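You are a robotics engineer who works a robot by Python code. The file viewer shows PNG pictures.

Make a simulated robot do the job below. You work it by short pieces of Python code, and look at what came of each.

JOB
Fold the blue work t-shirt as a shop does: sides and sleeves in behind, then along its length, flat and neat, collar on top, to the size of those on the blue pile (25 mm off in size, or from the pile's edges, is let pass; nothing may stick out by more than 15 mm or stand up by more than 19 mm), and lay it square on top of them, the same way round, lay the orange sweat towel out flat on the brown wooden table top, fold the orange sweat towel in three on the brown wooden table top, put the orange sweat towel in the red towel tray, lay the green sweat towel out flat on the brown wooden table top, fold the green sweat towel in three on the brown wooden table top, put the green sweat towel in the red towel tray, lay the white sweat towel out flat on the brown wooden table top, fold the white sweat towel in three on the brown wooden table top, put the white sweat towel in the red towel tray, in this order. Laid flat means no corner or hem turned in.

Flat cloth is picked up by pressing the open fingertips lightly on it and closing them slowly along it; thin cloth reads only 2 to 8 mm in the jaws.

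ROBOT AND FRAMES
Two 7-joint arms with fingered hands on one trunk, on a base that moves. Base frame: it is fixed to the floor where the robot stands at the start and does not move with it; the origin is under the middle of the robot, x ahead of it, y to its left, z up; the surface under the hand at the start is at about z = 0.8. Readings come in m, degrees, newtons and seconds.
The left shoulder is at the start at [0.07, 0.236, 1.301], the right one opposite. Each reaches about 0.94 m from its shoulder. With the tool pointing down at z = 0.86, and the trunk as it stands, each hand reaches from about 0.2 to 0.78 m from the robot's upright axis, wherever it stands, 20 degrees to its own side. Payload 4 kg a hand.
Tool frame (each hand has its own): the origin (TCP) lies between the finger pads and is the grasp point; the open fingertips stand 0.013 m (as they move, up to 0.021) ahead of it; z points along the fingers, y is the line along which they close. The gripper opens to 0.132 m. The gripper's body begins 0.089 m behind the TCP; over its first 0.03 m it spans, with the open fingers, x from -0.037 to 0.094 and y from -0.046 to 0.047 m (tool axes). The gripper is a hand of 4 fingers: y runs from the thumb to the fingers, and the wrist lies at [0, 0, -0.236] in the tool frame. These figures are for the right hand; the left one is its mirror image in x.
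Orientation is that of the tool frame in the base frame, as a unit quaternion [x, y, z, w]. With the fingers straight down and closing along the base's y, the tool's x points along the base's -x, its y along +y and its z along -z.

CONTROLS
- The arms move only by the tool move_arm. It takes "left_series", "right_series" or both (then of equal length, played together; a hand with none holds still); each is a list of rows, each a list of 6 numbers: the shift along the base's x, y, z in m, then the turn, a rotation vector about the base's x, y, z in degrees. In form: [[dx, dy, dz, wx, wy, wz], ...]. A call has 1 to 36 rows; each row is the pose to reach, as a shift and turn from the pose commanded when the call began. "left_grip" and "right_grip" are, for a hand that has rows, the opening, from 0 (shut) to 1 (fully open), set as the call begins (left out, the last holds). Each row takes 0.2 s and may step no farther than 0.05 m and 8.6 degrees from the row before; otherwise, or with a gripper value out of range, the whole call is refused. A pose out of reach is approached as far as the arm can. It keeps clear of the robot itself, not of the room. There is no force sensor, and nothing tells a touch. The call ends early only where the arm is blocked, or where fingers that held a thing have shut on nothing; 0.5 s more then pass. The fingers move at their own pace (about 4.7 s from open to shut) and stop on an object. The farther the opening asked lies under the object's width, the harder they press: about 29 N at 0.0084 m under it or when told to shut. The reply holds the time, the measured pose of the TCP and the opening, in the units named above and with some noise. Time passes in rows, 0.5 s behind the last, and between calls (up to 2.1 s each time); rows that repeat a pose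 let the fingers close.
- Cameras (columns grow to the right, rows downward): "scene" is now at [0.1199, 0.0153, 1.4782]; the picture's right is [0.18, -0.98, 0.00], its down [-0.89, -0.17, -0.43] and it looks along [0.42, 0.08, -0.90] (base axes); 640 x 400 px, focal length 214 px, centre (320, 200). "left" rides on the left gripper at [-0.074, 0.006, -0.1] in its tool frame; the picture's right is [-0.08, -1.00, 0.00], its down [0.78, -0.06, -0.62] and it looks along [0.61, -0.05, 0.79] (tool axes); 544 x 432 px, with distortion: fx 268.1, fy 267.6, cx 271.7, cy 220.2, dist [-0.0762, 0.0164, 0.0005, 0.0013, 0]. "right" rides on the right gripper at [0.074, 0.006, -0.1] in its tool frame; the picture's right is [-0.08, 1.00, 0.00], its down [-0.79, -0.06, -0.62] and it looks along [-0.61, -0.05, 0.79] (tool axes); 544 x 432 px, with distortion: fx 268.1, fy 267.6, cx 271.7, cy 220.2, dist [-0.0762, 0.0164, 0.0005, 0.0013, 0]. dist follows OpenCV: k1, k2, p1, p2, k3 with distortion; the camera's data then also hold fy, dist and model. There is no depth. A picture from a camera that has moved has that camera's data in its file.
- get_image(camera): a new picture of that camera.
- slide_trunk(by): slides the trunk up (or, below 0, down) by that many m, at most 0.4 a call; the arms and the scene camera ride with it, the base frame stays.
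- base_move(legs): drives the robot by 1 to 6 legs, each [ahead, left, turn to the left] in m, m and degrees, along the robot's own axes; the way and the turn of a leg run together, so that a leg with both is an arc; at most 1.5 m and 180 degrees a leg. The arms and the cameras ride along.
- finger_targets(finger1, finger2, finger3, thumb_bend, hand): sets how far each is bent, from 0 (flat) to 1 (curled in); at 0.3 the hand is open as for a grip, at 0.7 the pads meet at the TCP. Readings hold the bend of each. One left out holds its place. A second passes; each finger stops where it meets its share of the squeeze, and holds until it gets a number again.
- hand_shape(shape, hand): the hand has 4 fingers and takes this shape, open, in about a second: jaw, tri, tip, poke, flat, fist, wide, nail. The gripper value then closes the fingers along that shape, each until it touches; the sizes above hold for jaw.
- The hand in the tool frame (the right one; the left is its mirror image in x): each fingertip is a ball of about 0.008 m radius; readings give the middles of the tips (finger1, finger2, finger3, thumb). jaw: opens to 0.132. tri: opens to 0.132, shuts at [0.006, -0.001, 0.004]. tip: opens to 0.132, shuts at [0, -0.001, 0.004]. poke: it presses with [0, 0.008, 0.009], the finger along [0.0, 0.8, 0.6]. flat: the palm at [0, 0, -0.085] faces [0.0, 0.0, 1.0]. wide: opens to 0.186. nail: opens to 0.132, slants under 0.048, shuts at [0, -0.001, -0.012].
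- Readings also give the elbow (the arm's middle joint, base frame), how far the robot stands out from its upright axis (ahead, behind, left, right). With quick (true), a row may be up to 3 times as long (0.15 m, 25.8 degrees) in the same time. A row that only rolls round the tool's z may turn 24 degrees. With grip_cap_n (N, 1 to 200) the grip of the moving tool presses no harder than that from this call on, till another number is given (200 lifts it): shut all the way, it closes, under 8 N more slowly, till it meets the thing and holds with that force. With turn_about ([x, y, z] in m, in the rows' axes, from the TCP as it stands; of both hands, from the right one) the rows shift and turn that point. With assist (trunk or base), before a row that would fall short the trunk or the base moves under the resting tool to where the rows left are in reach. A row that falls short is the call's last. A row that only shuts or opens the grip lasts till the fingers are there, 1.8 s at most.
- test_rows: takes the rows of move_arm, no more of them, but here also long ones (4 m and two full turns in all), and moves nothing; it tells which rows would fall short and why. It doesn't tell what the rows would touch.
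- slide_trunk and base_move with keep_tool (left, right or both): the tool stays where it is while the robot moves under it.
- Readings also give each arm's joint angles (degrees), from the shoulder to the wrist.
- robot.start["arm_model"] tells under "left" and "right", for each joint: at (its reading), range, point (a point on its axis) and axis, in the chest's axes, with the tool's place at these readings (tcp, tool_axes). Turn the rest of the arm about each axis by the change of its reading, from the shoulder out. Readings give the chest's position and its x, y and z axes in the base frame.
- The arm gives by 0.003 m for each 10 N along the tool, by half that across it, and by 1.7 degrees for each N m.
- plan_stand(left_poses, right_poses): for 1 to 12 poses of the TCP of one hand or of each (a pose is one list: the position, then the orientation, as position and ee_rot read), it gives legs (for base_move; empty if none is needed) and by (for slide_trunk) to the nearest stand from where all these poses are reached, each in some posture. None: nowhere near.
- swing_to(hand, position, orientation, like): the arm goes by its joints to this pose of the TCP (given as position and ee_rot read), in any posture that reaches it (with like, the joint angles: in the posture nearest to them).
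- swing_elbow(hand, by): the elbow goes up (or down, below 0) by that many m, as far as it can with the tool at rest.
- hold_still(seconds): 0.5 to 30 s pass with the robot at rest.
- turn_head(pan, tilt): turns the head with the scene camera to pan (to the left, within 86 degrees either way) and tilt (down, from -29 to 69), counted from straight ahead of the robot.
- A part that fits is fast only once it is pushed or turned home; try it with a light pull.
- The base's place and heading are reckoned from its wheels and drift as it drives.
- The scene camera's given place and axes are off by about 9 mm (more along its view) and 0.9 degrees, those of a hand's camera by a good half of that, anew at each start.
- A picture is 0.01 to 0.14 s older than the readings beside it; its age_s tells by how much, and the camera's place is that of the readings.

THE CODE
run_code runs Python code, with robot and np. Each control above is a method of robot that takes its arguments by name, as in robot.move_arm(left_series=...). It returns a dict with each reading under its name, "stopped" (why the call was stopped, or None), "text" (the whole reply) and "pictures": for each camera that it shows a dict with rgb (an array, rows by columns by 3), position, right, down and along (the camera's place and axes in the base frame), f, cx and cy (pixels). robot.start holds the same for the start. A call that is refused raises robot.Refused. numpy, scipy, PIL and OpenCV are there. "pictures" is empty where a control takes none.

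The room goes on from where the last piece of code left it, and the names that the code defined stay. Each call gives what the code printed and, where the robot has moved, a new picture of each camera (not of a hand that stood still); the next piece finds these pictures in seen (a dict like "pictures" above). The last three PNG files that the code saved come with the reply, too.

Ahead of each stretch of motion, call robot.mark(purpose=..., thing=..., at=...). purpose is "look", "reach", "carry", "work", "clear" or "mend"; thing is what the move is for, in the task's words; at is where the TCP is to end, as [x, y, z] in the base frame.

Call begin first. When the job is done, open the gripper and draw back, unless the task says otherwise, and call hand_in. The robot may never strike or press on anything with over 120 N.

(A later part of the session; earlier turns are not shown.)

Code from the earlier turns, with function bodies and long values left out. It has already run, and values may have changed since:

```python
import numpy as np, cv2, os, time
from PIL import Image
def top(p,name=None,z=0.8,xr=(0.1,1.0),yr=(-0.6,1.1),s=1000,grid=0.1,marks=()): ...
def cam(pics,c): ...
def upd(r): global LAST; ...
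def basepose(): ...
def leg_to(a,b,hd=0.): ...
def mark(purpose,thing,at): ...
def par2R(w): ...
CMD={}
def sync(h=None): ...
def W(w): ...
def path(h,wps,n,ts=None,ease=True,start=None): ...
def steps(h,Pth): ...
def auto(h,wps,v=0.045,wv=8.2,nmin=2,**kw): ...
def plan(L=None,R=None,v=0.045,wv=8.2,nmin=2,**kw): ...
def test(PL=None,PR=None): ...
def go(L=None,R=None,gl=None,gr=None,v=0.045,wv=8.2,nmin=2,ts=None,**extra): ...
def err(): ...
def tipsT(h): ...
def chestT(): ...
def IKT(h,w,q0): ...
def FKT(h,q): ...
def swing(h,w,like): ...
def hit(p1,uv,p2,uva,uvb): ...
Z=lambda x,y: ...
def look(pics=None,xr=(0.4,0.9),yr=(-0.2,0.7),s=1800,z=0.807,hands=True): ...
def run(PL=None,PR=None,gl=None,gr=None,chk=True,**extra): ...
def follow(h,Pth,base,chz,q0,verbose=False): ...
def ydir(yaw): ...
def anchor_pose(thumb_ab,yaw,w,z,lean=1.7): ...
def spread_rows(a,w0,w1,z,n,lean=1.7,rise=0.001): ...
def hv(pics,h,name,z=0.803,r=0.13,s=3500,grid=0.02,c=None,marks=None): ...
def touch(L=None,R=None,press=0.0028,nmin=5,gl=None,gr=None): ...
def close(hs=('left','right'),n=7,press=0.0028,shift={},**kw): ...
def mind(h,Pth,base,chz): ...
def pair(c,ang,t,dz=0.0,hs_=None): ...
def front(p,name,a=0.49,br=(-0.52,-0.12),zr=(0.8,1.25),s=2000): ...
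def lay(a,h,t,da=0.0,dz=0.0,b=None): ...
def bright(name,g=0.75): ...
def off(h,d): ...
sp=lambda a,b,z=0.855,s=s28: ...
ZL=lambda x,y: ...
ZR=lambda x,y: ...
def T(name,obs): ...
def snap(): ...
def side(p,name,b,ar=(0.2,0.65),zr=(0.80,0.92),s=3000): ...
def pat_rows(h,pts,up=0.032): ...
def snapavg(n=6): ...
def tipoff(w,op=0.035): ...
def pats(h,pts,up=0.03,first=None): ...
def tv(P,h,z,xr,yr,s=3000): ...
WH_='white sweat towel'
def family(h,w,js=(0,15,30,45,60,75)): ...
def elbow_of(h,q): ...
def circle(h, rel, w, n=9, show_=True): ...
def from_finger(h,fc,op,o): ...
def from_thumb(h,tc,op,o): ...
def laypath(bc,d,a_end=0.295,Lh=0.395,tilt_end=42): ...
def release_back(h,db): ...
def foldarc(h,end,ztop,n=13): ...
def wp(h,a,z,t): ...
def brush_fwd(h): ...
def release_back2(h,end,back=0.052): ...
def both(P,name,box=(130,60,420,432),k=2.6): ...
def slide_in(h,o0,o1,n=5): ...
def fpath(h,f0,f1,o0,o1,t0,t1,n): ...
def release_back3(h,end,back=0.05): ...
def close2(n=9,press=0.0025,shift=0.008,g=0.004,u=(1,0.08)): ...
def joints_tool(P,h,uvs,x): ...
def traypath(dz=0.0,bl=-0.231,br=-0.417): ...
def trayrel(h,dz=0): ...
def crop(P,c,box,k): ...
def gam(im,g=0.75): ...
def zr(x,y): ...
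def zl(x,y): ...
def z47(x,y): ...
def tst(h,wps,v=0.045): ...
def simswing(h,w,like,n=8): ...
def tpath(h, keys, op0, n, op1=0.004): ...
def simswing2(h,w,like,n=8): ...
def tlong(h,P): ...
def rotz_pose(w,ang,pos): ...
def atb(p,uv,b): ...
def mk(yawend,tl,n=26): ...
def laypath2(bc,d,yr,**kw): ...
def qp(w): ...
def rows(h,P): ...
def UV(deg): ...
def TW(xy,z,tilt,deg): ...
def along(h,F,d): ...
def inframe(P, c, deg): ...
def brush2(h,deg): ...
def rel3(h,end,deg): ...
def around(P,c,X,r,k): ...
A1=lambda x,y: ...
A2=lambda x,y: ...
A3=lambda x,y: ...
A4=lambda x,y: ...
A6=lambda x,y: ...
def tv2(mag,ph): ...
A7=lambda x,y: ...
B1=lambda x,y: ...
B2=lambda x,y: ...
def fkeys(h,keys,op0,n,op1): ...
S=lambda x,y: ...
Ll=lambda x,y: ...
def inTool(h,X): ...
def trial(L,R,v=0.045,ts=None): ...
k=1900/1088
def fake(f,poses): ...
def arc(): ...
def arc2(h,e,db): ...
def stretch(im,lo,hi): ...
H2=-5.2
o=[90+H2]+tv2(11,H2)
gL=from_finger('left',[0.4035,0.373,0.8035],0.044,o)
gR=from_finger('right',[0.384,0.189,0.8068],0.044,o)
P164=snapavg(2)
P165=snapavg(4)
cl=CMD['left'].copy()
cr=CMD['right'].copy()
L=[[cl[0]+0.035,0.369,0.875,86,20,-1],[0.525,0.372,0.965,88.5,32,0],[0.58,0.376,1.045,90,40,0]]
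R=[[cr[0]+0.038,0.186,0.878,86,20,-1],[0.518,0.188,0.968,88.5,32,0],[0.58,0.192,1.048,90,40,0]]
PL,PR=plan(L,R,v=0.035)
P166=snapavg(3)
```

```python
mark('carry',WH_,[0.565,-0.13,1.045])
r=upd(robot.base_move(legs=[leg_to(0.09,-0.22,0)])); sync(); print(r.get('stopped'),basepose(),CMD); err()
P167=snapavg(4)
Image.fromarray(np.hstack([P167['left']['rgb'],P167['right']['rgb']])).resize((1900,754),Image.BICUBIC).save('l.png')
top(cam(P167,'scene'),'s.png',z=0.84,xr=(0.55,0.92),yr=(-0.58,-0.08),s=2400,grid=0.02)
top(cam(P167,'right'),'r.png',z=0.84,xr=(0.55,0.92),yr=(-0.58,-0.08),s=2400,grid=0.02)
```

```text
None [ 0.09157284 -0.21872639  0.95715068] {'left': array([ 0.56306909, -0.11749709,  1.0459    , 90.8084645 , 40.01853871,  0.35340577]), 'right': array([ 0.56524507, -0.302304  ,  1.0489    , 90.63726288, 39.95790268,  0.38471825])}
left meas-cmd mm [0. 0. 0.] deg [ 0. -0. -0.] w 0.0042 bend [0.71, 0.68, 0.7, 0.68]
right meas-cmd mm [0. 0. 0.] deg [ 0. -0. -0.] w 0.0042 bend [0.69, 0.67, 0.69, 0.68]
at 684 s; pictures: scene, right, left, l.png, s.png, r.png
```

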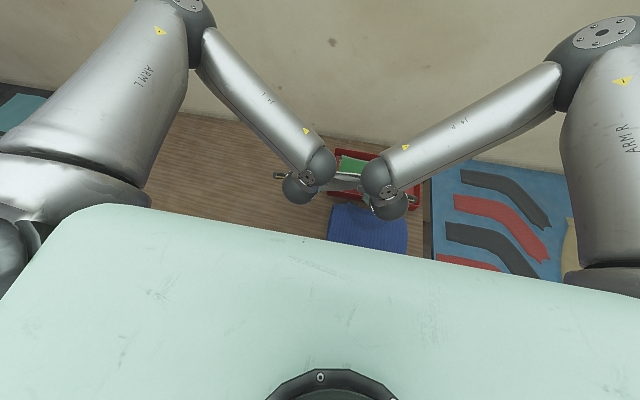

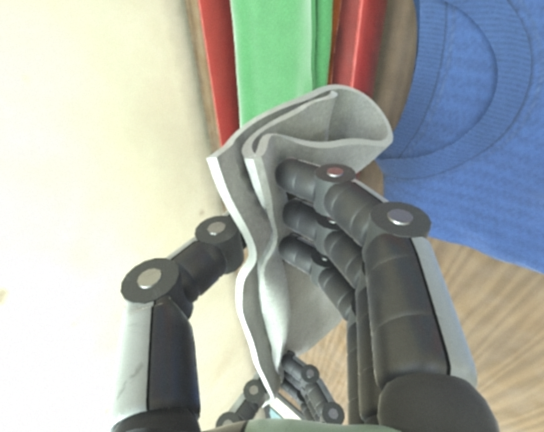

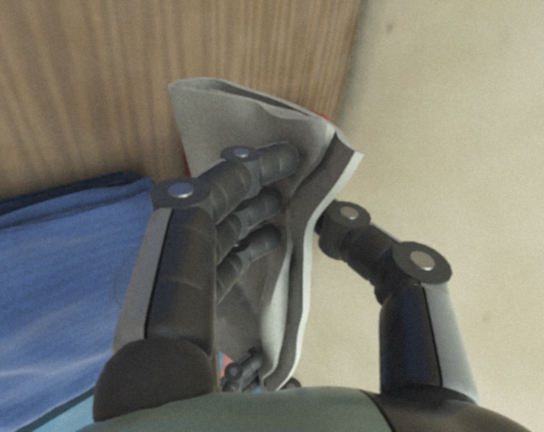

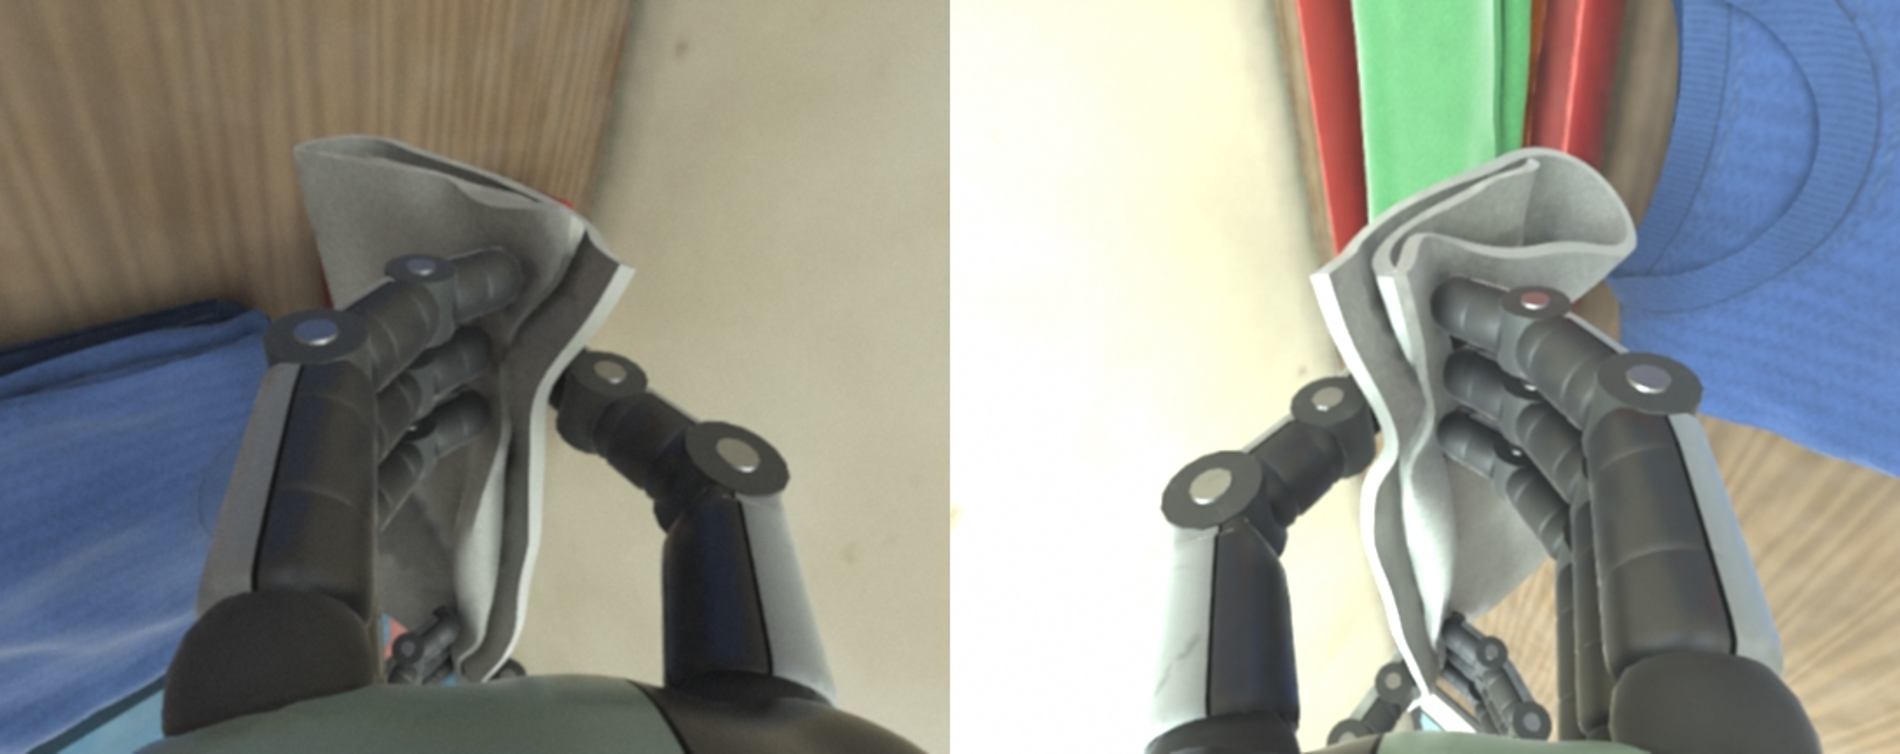

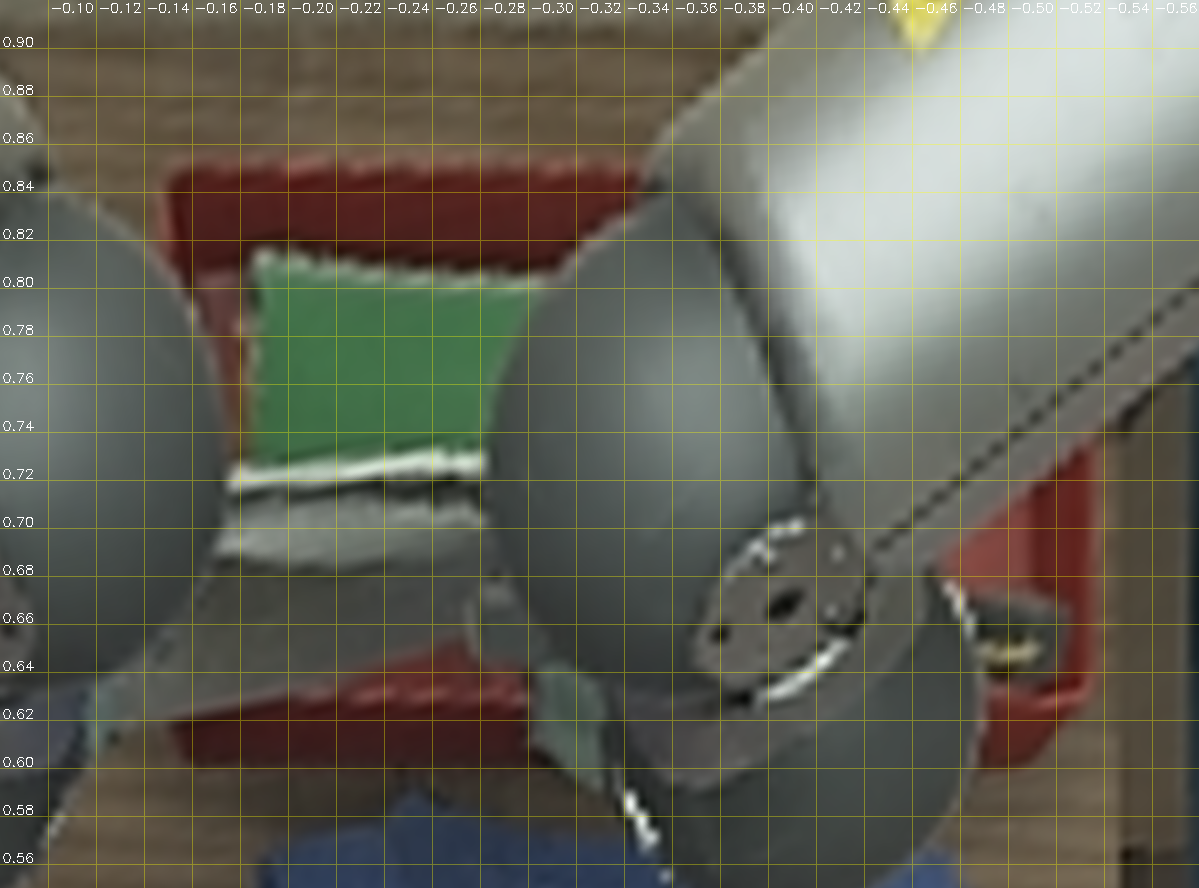

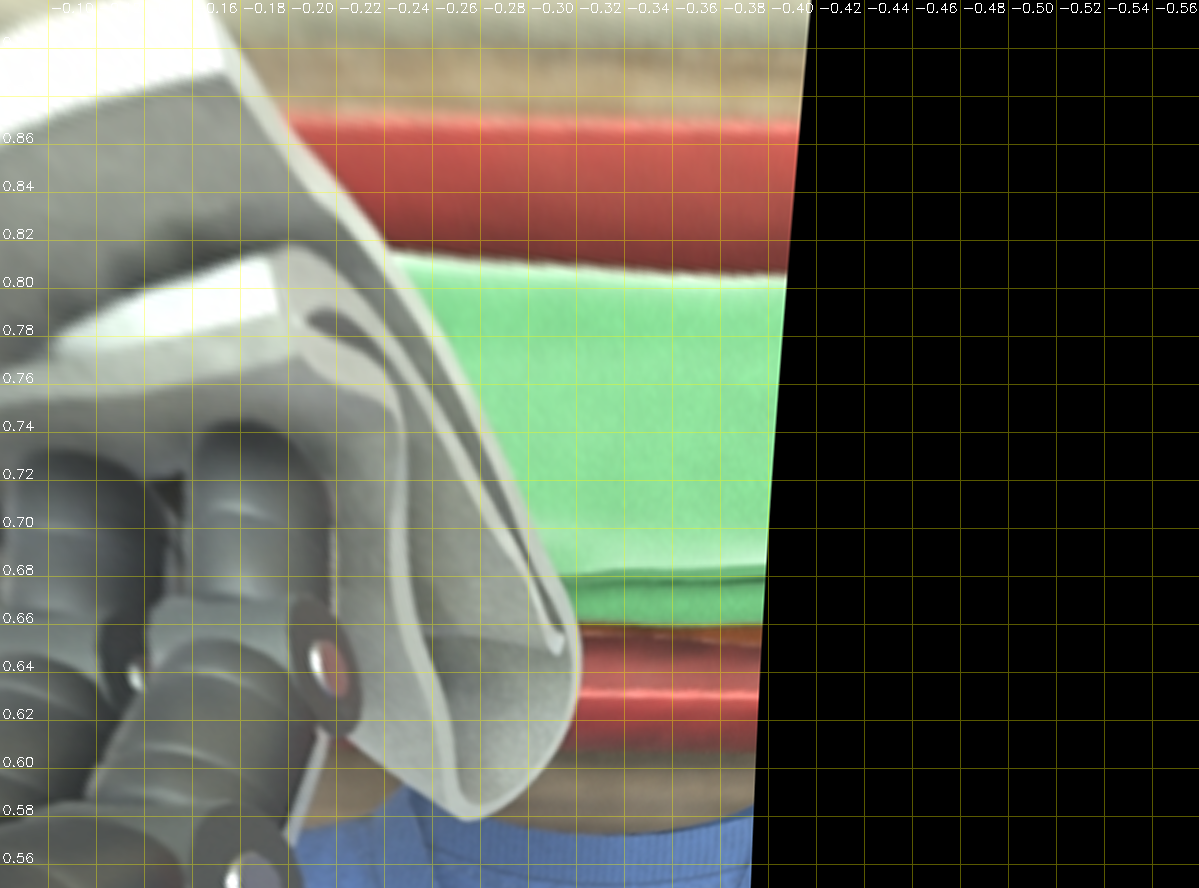

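```python
L,R=traypath(0.035,bl=-0.232,br=-0.4165)
for P in (L,R):
    P[0][2]+=0.012; P[2][0]=0.799; P[3][0]=0.781; P[4][0]=0.739; P[5][0]=0.708
print(np.round(L,3))
PL,PR=plan(L,R,v=0.035); print(len(PL))
mark('carry',WH_,L[-1][:3])
run(PL,PR); err()
P168=snapavg(4)
Image.fromarray(np.hstack([P168['left']['rgb'],P168['right']['rgb']])).resize((1900,754),Image.BICUBIC).save('l.png')
top(cam(P168,'scene'),'s.png',z=0.855,xr=(0.55,0.92),yr=(-0.58,-0.08),s=2400,grid=0.02)
```

```text
[[ 0.66  -0.198  1.047 90.    40.     0.   ]
 [ 0.765 -0.232  1.014 90.    42.     0.   ]
 [ 0.799 -0.232  0.989 90.    42.     0.   ]
 [ 0.781 -0.232  0.952 90.    38.     0.   ]
 [ 0.739 -0.232  0.91  90.    32.     0.   ]
 [ 0.708 -0.232  0.884 90.    28.     0.   ]]
16
left meas-cmd mm [-0.1 -1.9  0.7] deg [ 0.3  0.  -0.1] w 0.0042 bend [0.71, 0.68, 0.7, 0.68]
right meas-cmd mm [-0.5 -1.5  0.8] deg [ 0.3 -0.   0.2] w 0.0042 bend [0.69, 0.67, 0.7, 0.68]
at 689 s; pictures: scene, right, left, l.png, s.png
```

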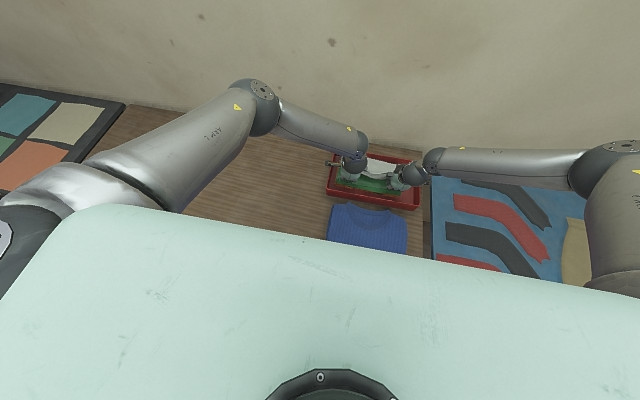

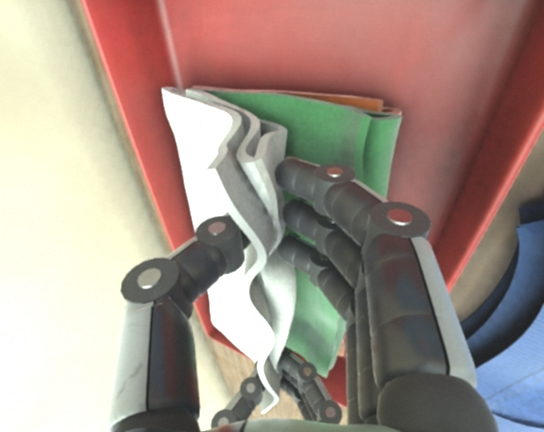

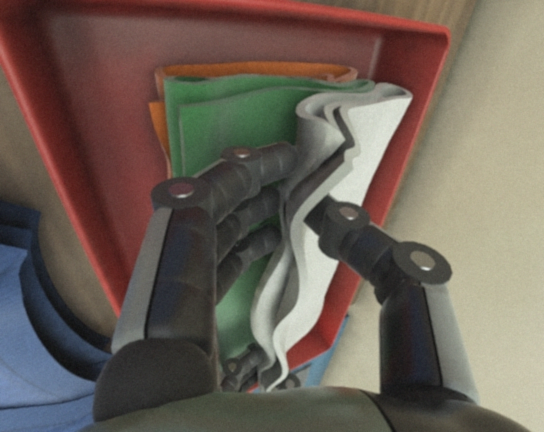

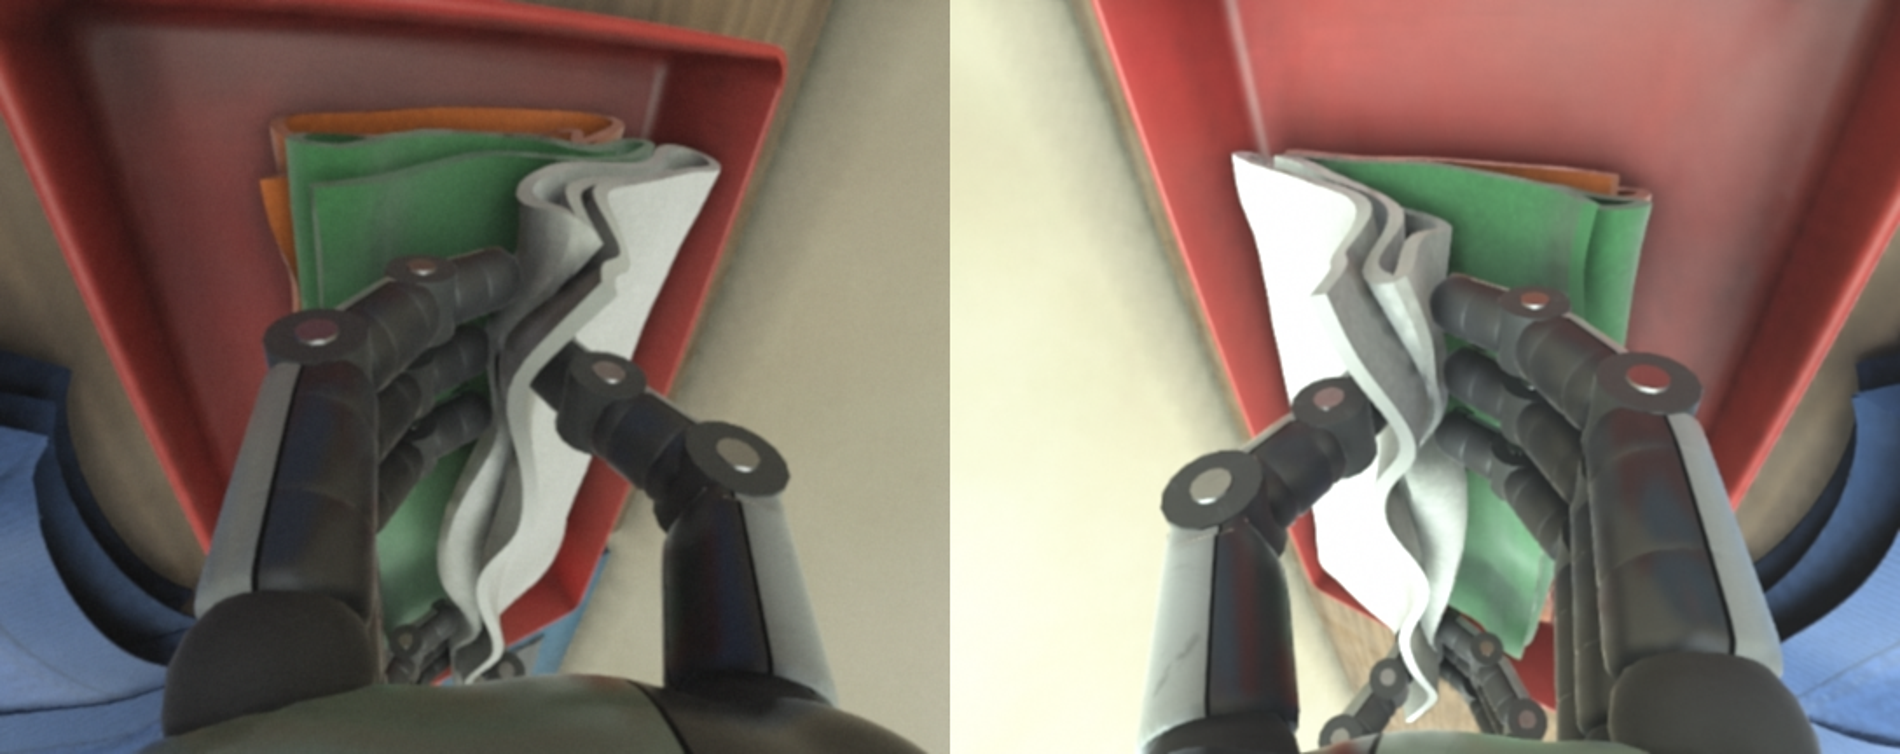

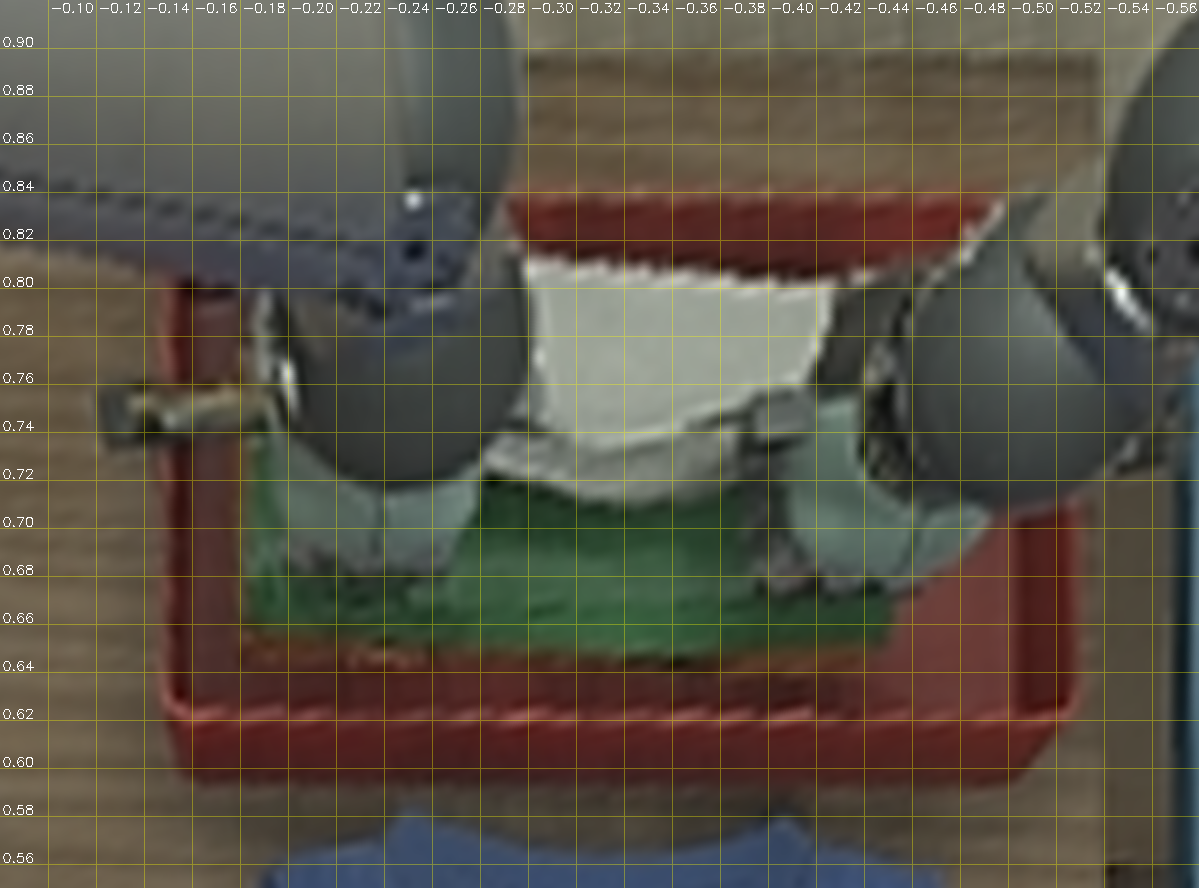

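```python
mark('carry',WH_,[0.687,-0.231,0.876])
go([[0.686,-0.230,0.876,90,28,0]],[[0.691,-0.416,0.879,90,28,0]],nmin=3,v=0.012); err()
P169=snapavg(4)
Image.fromarray(np.hstack([P169['left']['rgb'],P169['right']['rgb']])).resize((1900,754),Image.BICUBIC).save('l.png')
top(cam(P169,'scene'),'s.png',z=0.855,xr=(0.55,0.92),yr=(-0.58,-0.08),s=2400,grid=0.02)
```

```text
left meas-cmd mm [-0.4 -1.2  0.5] deg [ 0.3  0.  -0.1] w 0.0042 bend [0.71, 0.68, 0.7, 0.68]
right meas-cmd mm [-0.8 -1.2  0.5] deg [0.2 0.  0.2] w 0.0042 bend [0.69, 0.67, 0.7, 0.68]
at 690 s; pictures: scene, right, left, l.png, s.png
```

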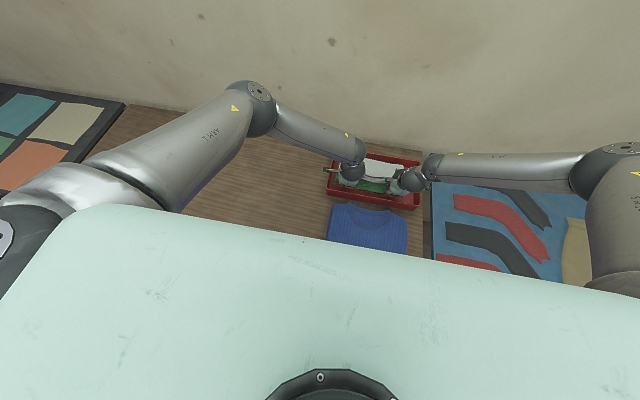

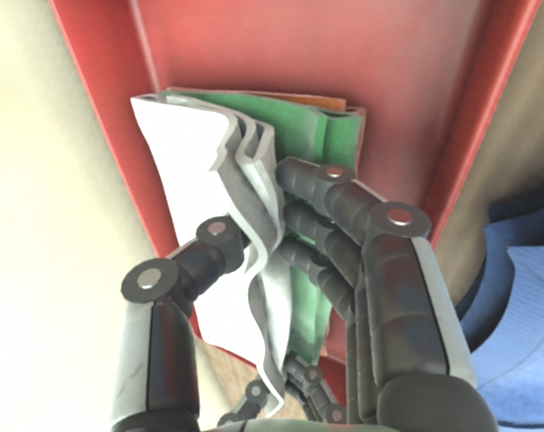

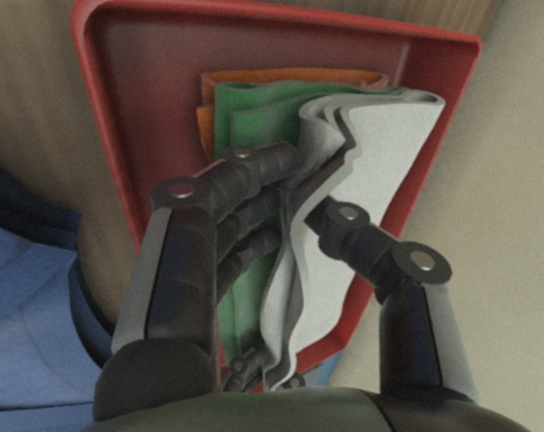

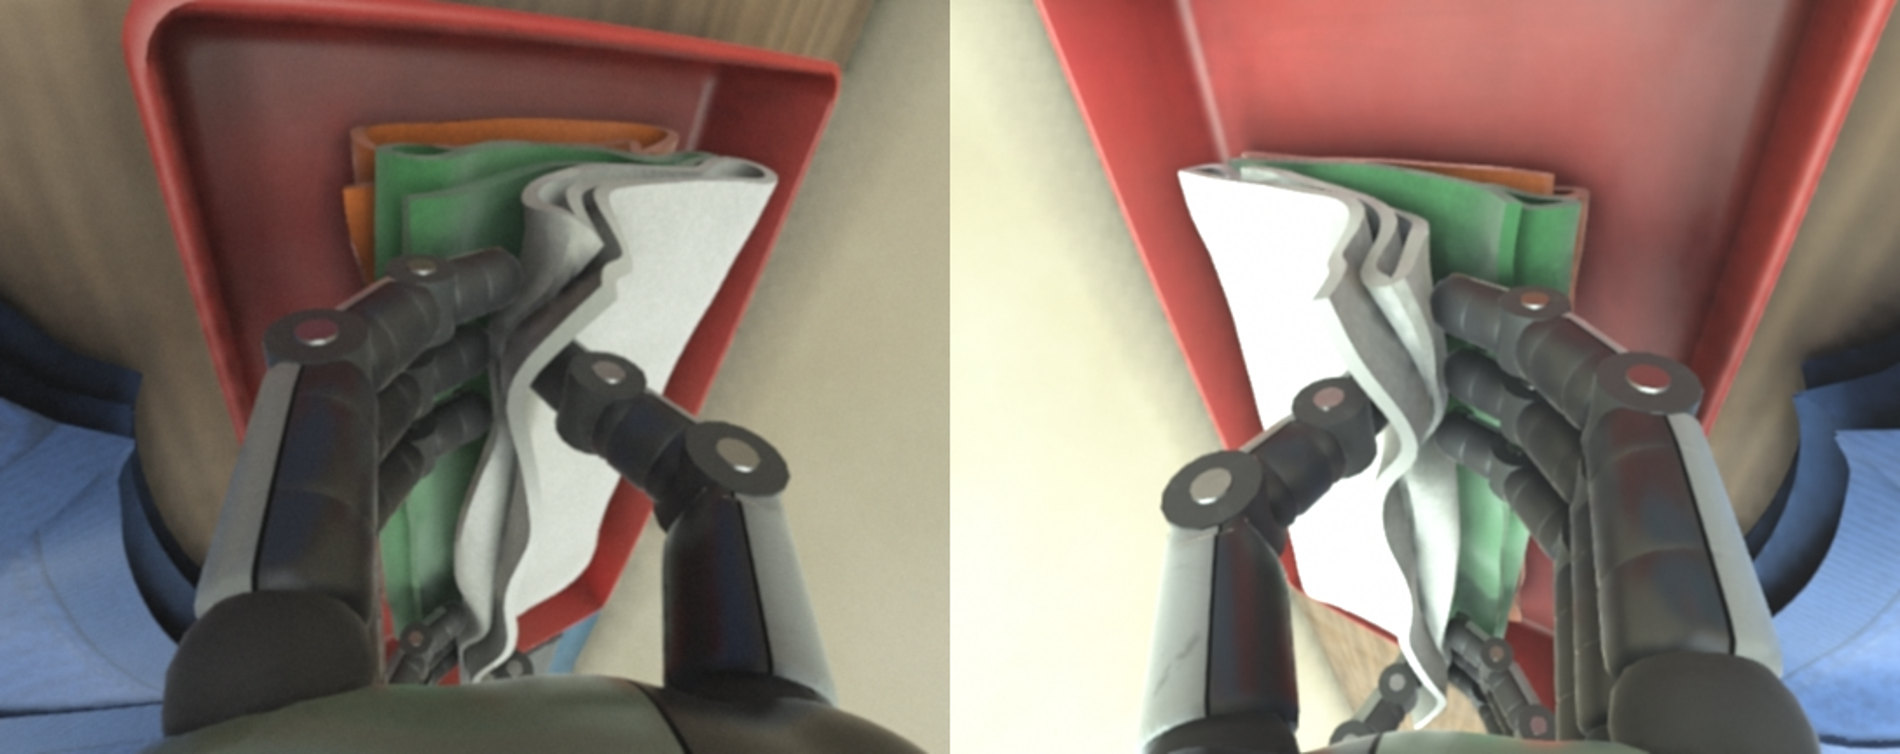

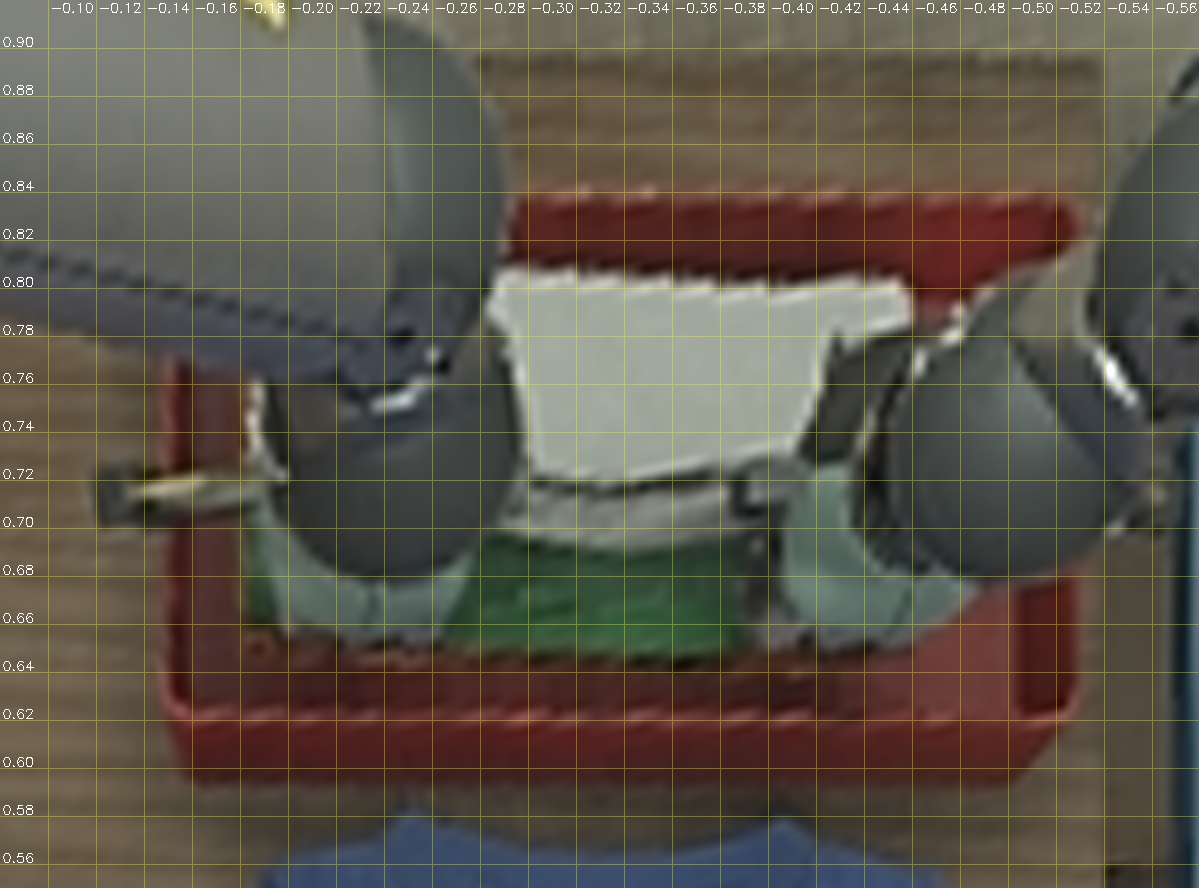

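```python
PL=trayrel('left'); PR=trayrel('right')
mark('clear',WH_,list(PL[-1][:3]))
run(PL,PR,gl=0.036,gr=0.036); err()
P170=snapavg(6)
Image.fromarray(np.hstack([P170['left']['rgb'],P170['right']['rgb']])).resize((1900,754),Image.BICUBIC).save('l.png')
top(cam(P170,'scene'),'s.png',z=0.855,xr=(0.55,0.92),yr=(-0.58,-0.08),s=2400,grid=0.02)
```

```text
left meas-cmd mm [-0.9 -1.3  0.9] deg [ 0.1  0.  -0.2] w 0.036 bend [0.59, 0.59, 0.59, 0.59]
right meas-cmd mm [-1.5 -1.4  0.5] deg [ 0.3 -0.1  0.2] w 0.0343 bend [0.59, 0.59, 0.59, 0.6]
at 692 s; pictures: scene, right, left, l.png, s.png
```

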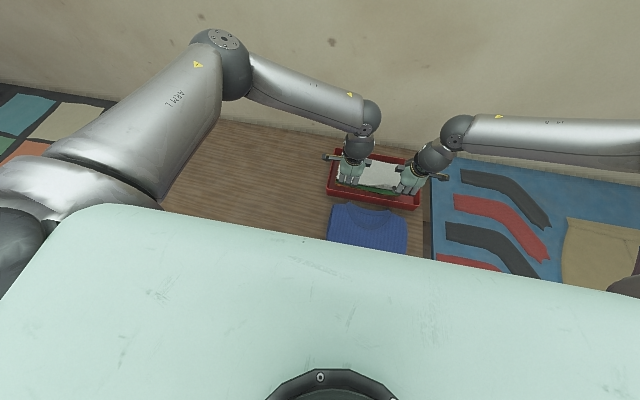

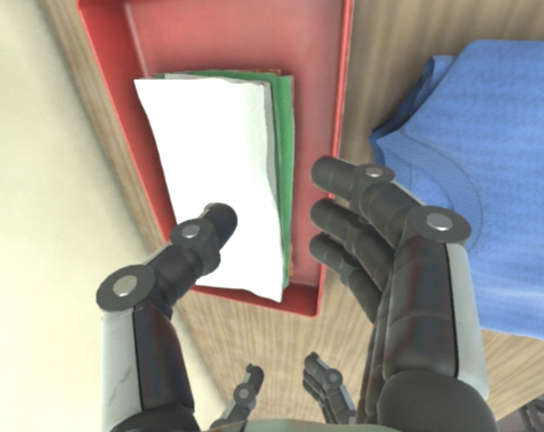

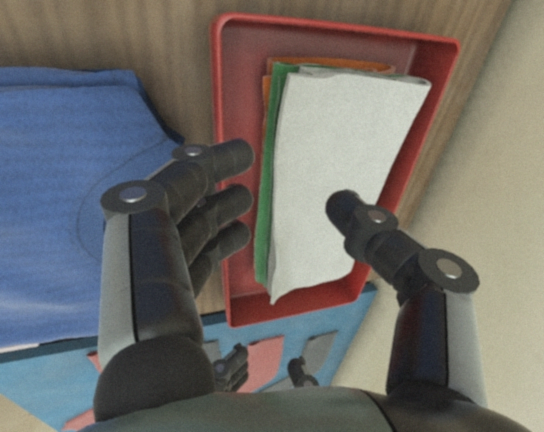

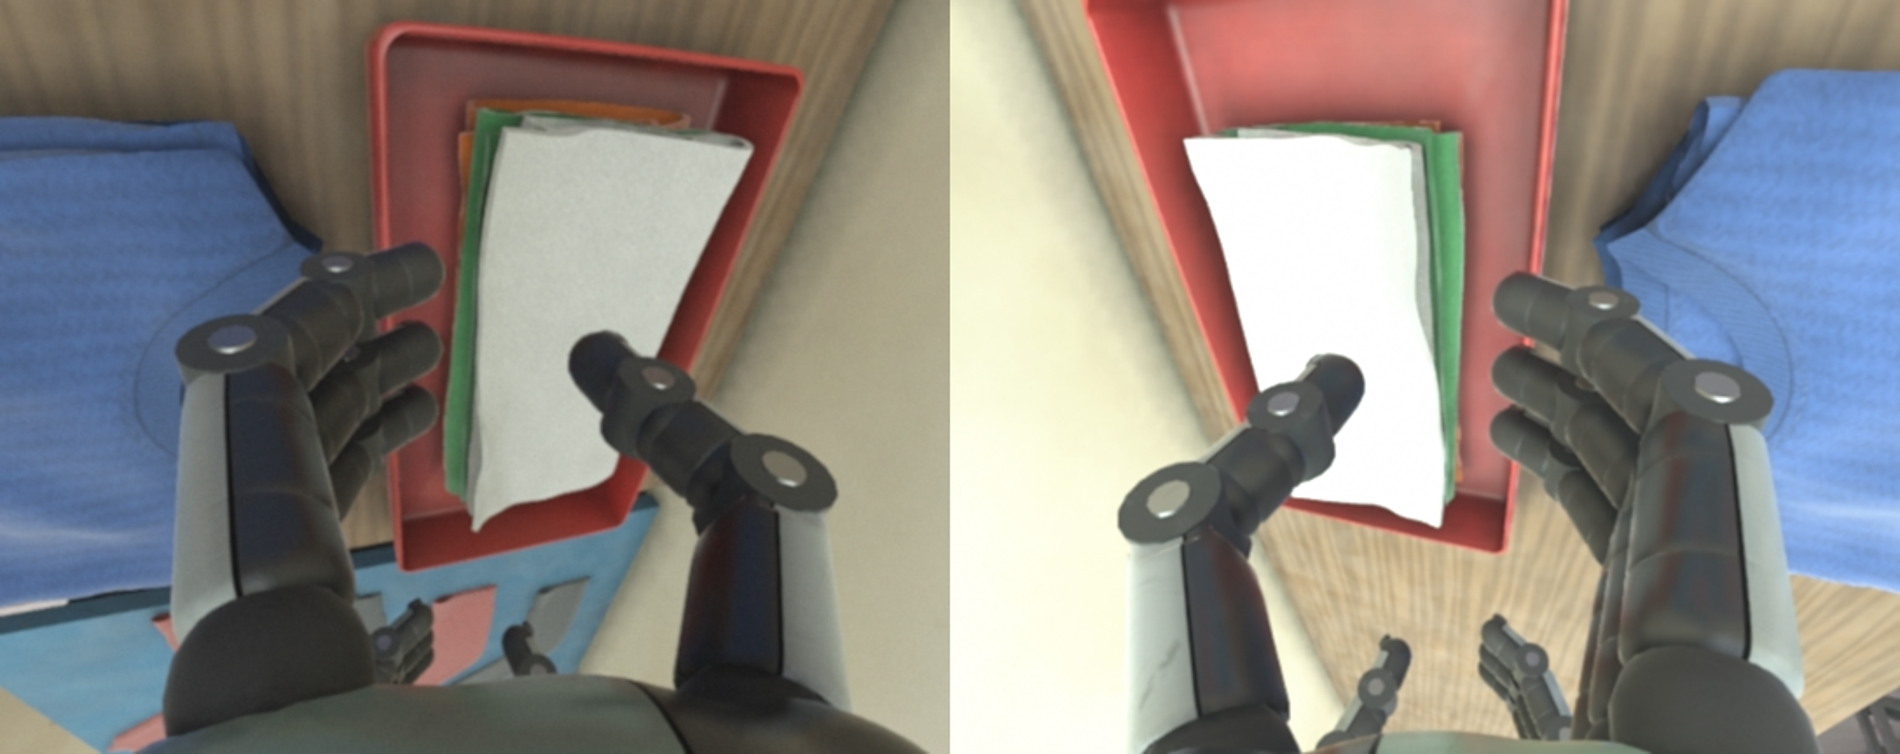

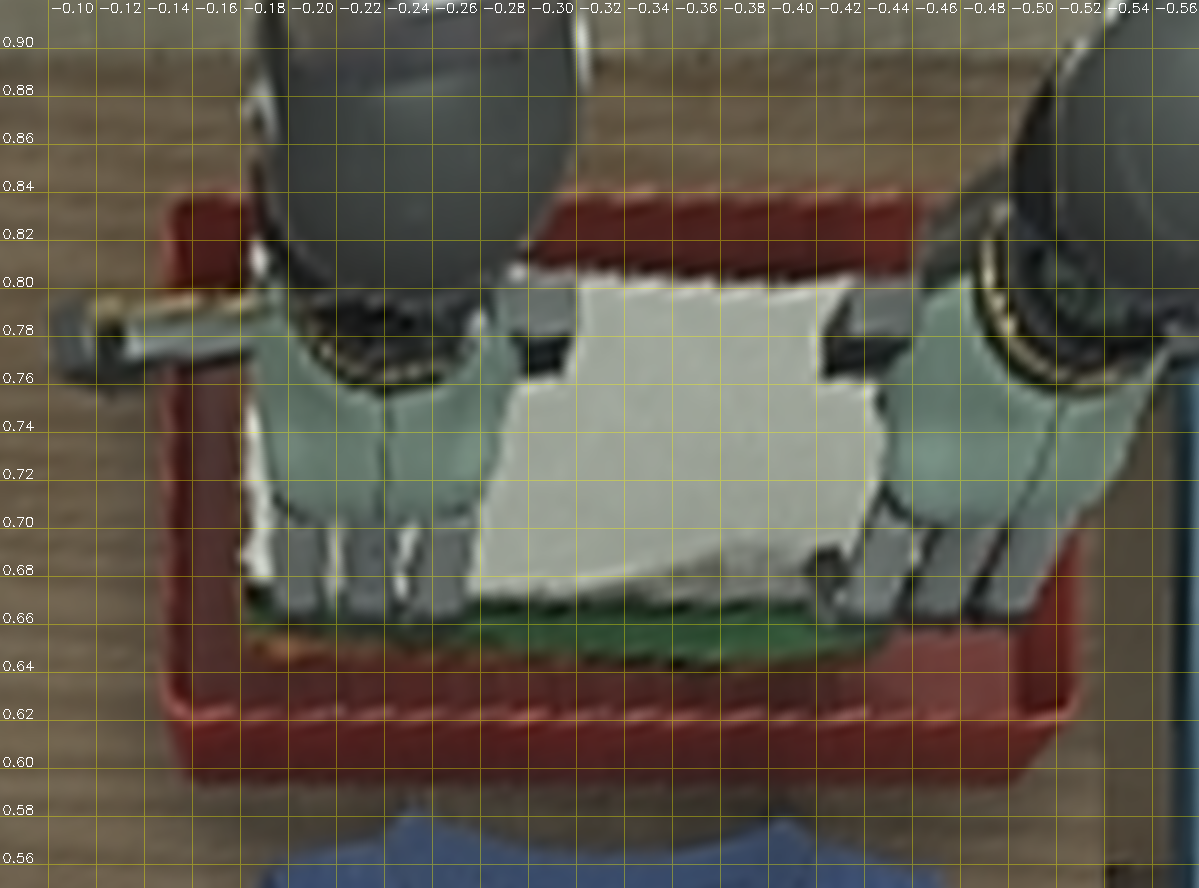

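```python
pl=cam(P170,'left'); pr=cam(P170,'right'); ps=cam(P170,'scene')
T('hemR',[(pl,np.array([475,530])/k),(pr,np.array([1409-950,143])/k)])
T('hemL',[(pl,np.array([503,128])/k),(pr,np.array([1440-950,526])/k)])
T('greenNR',[(pl,np.array([447,490])/k),(pr,np.array([1458-950,132])/k)])
T('rimNL',[(pl,np.array([376,32])/k),(pr,np.array([1505-950,550])/k)])
T('farR',[(pl,np.array([612,474])/k),(pr,np.array([1185-950,140])/k)])
a=np.array(Image.fromarray(P170['left']['rgb']).crop((230,40,450,320)).resize((880,1120),Image.BICUBIC))
b=np.array(Image.fromarray(P170['right']['rgb']).crop((115,50,335,330)).resize((880,1120),Image.BICUBIC))
Image.fromarray(np.hstack([a,b])).save('l.png')
```

```text
hemR [ 0.6714 -0.4612  0.8803] [[0.4, 0.0], [0.7, -0.1]]
hemL [ 0.669  -0.1907  0.8695] [[5.0, 0.4], [2.7, -0.2]]
greenNR [ 0.6598 -0.4585  0.8407] [[1.0, 0.0], [1.8, -0.1]]
rimNL [ 0.6185 -0.1598  0.8591] [[6.1, 0.3], [2.8, 0.3]]
farR [ 0.805  -0.4608  0.8538] [[1.2, 0.5], [2.1, -0.4]]
at 692 s; pictures: l.png
```

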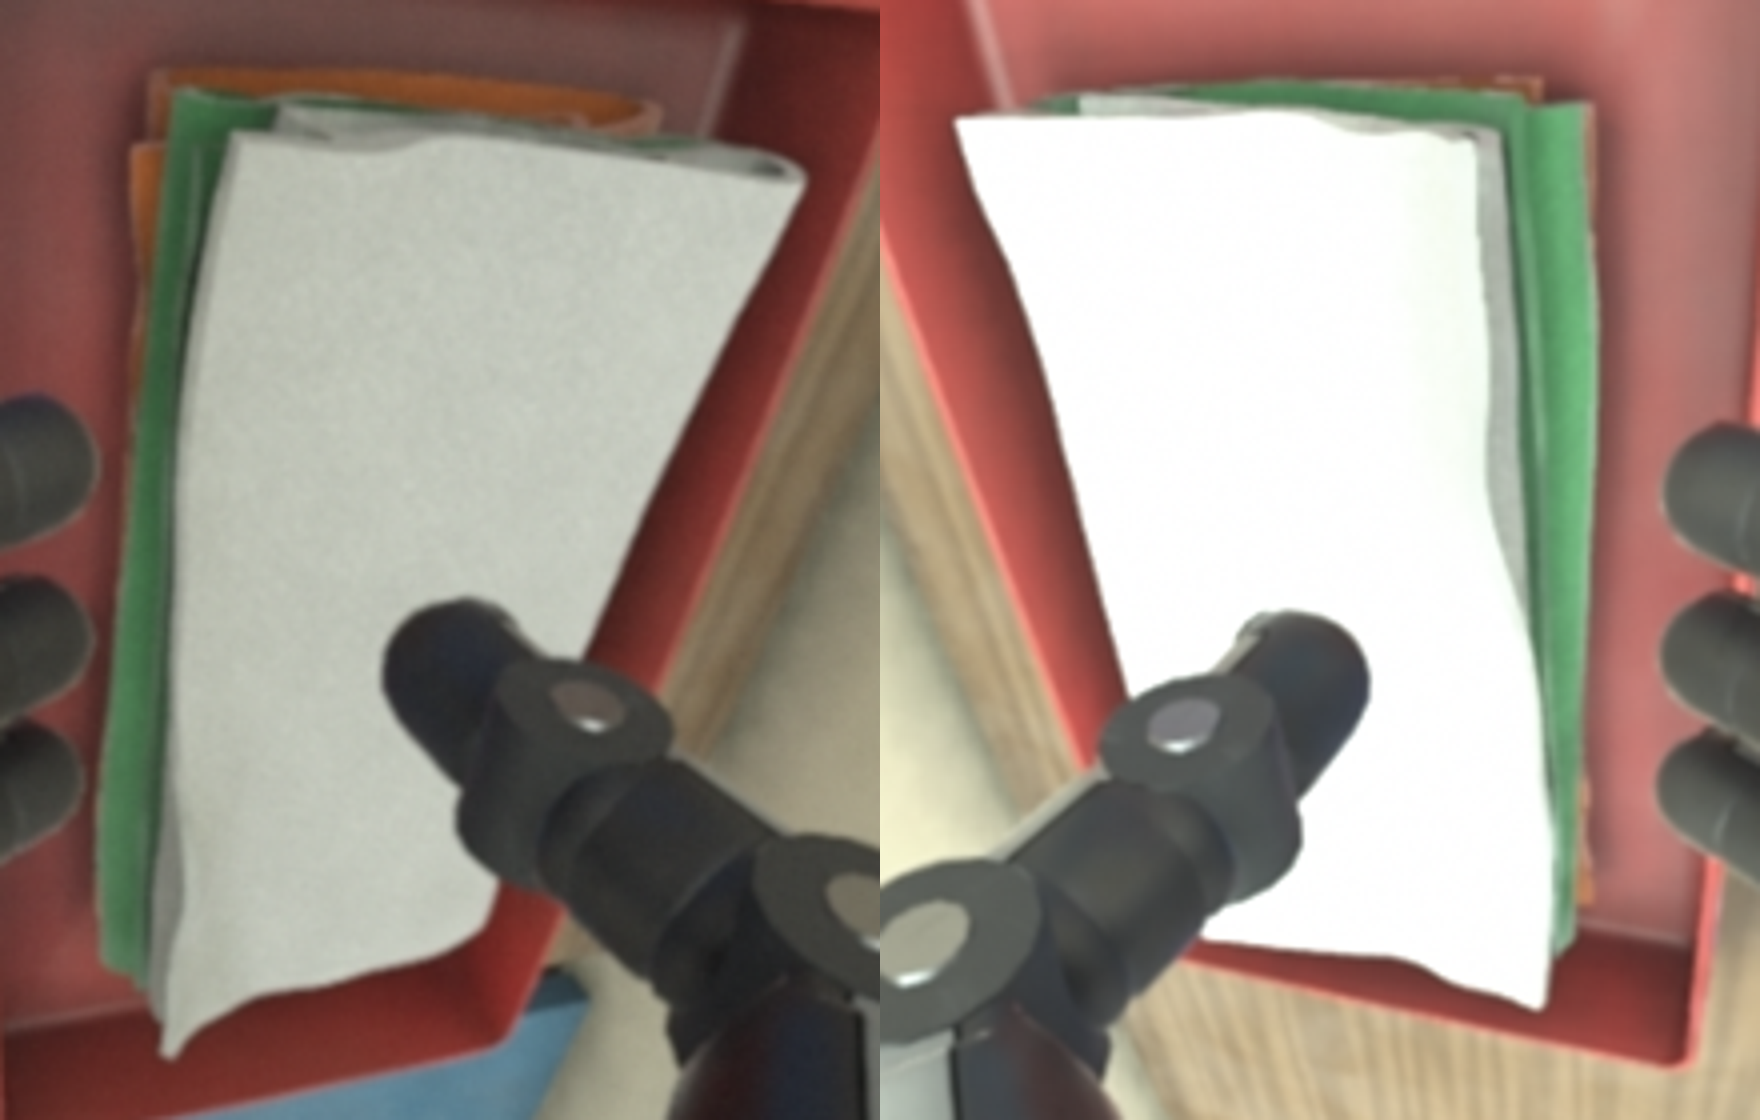

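```python
o=[90,16,0]
def pat(h,b,dz): return [from_finger(h,[a,b,z+dz],0.036,o) for a,z in((0.683,0.925),(0.690,0.892),(0.682,0.870),(0.677,0.858))]
PL,PR=plan(pat('left',-0.219,-0.003),pat('right',-0.433,0),v=0.025,ts=[0.4,0.62,0.82,1]); print(len(PL))
mark('work',WH_,list(PR[-1][:3]))
run(PL,PR); err()
P171=snap()
cl=CMD['left'].copy(); cr=CMD['right'].copy()
L=[cl+W([-0.002,0,0.035]),[0.66,-0.19,0.98,90,14,0],[0.60,-0.11,1.05,90,12,0]]
R=[cr+W([-0.002,0,0.035]),[0.66,-0.46,0.98,90,14,0],[0.60,-0.53,1.05,90,12,0]]
mark('clear',WH_,L[-1][:3])
go(L,R,gl=0.132,gr=0.132,v=0.03); err()
P172=snapavg(6)
Image.fromarray(np.hstack([P171['left']['rgb'],P171['right']['rgb']])).resize((1632,648),Image.BICUBIC).save('t.png')
Image.fromarray(np.hstack([P172['left']['rgb'],P172['right']['rgb']])).resize((1900,754),Image.BICUBIC).save('l.png')
top(cam(P172,'scene'),'s.png',z=0.855,xr=(0.40,0.92),yr=(-0.58,-0.08),s=2000,grid=0.05)
```

```text
9
left meas-cmd mm [-0.9 -1.   0.2] deg [ 0.3 -0.2 -0.2] w 0.036 bend [0.59, 0.59, 0.59, 0.59]
right meas-cmd mm [-1.2 -1.   0.5] deg [ 0.2 -0.1  0.1] w 0.0343 bend [0.59, 0.59, 0.59, 0.6]
left meas-cmd mm [-0.9 -1.2  1.1] deg [-0.2 -0.3 -0. ] w 0.1319 bend [0.29, 0.3, 0.3, 0.26]
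right meas-cmd mm [-0.8 -1.3  1.3] deg [-0.  -0.2  0.3] w 0.1319 bend [0.3, 0.3, 0.3, 0.29]
at 697 s; pictures: scene, right, left, t.png, l.png, s.png
```

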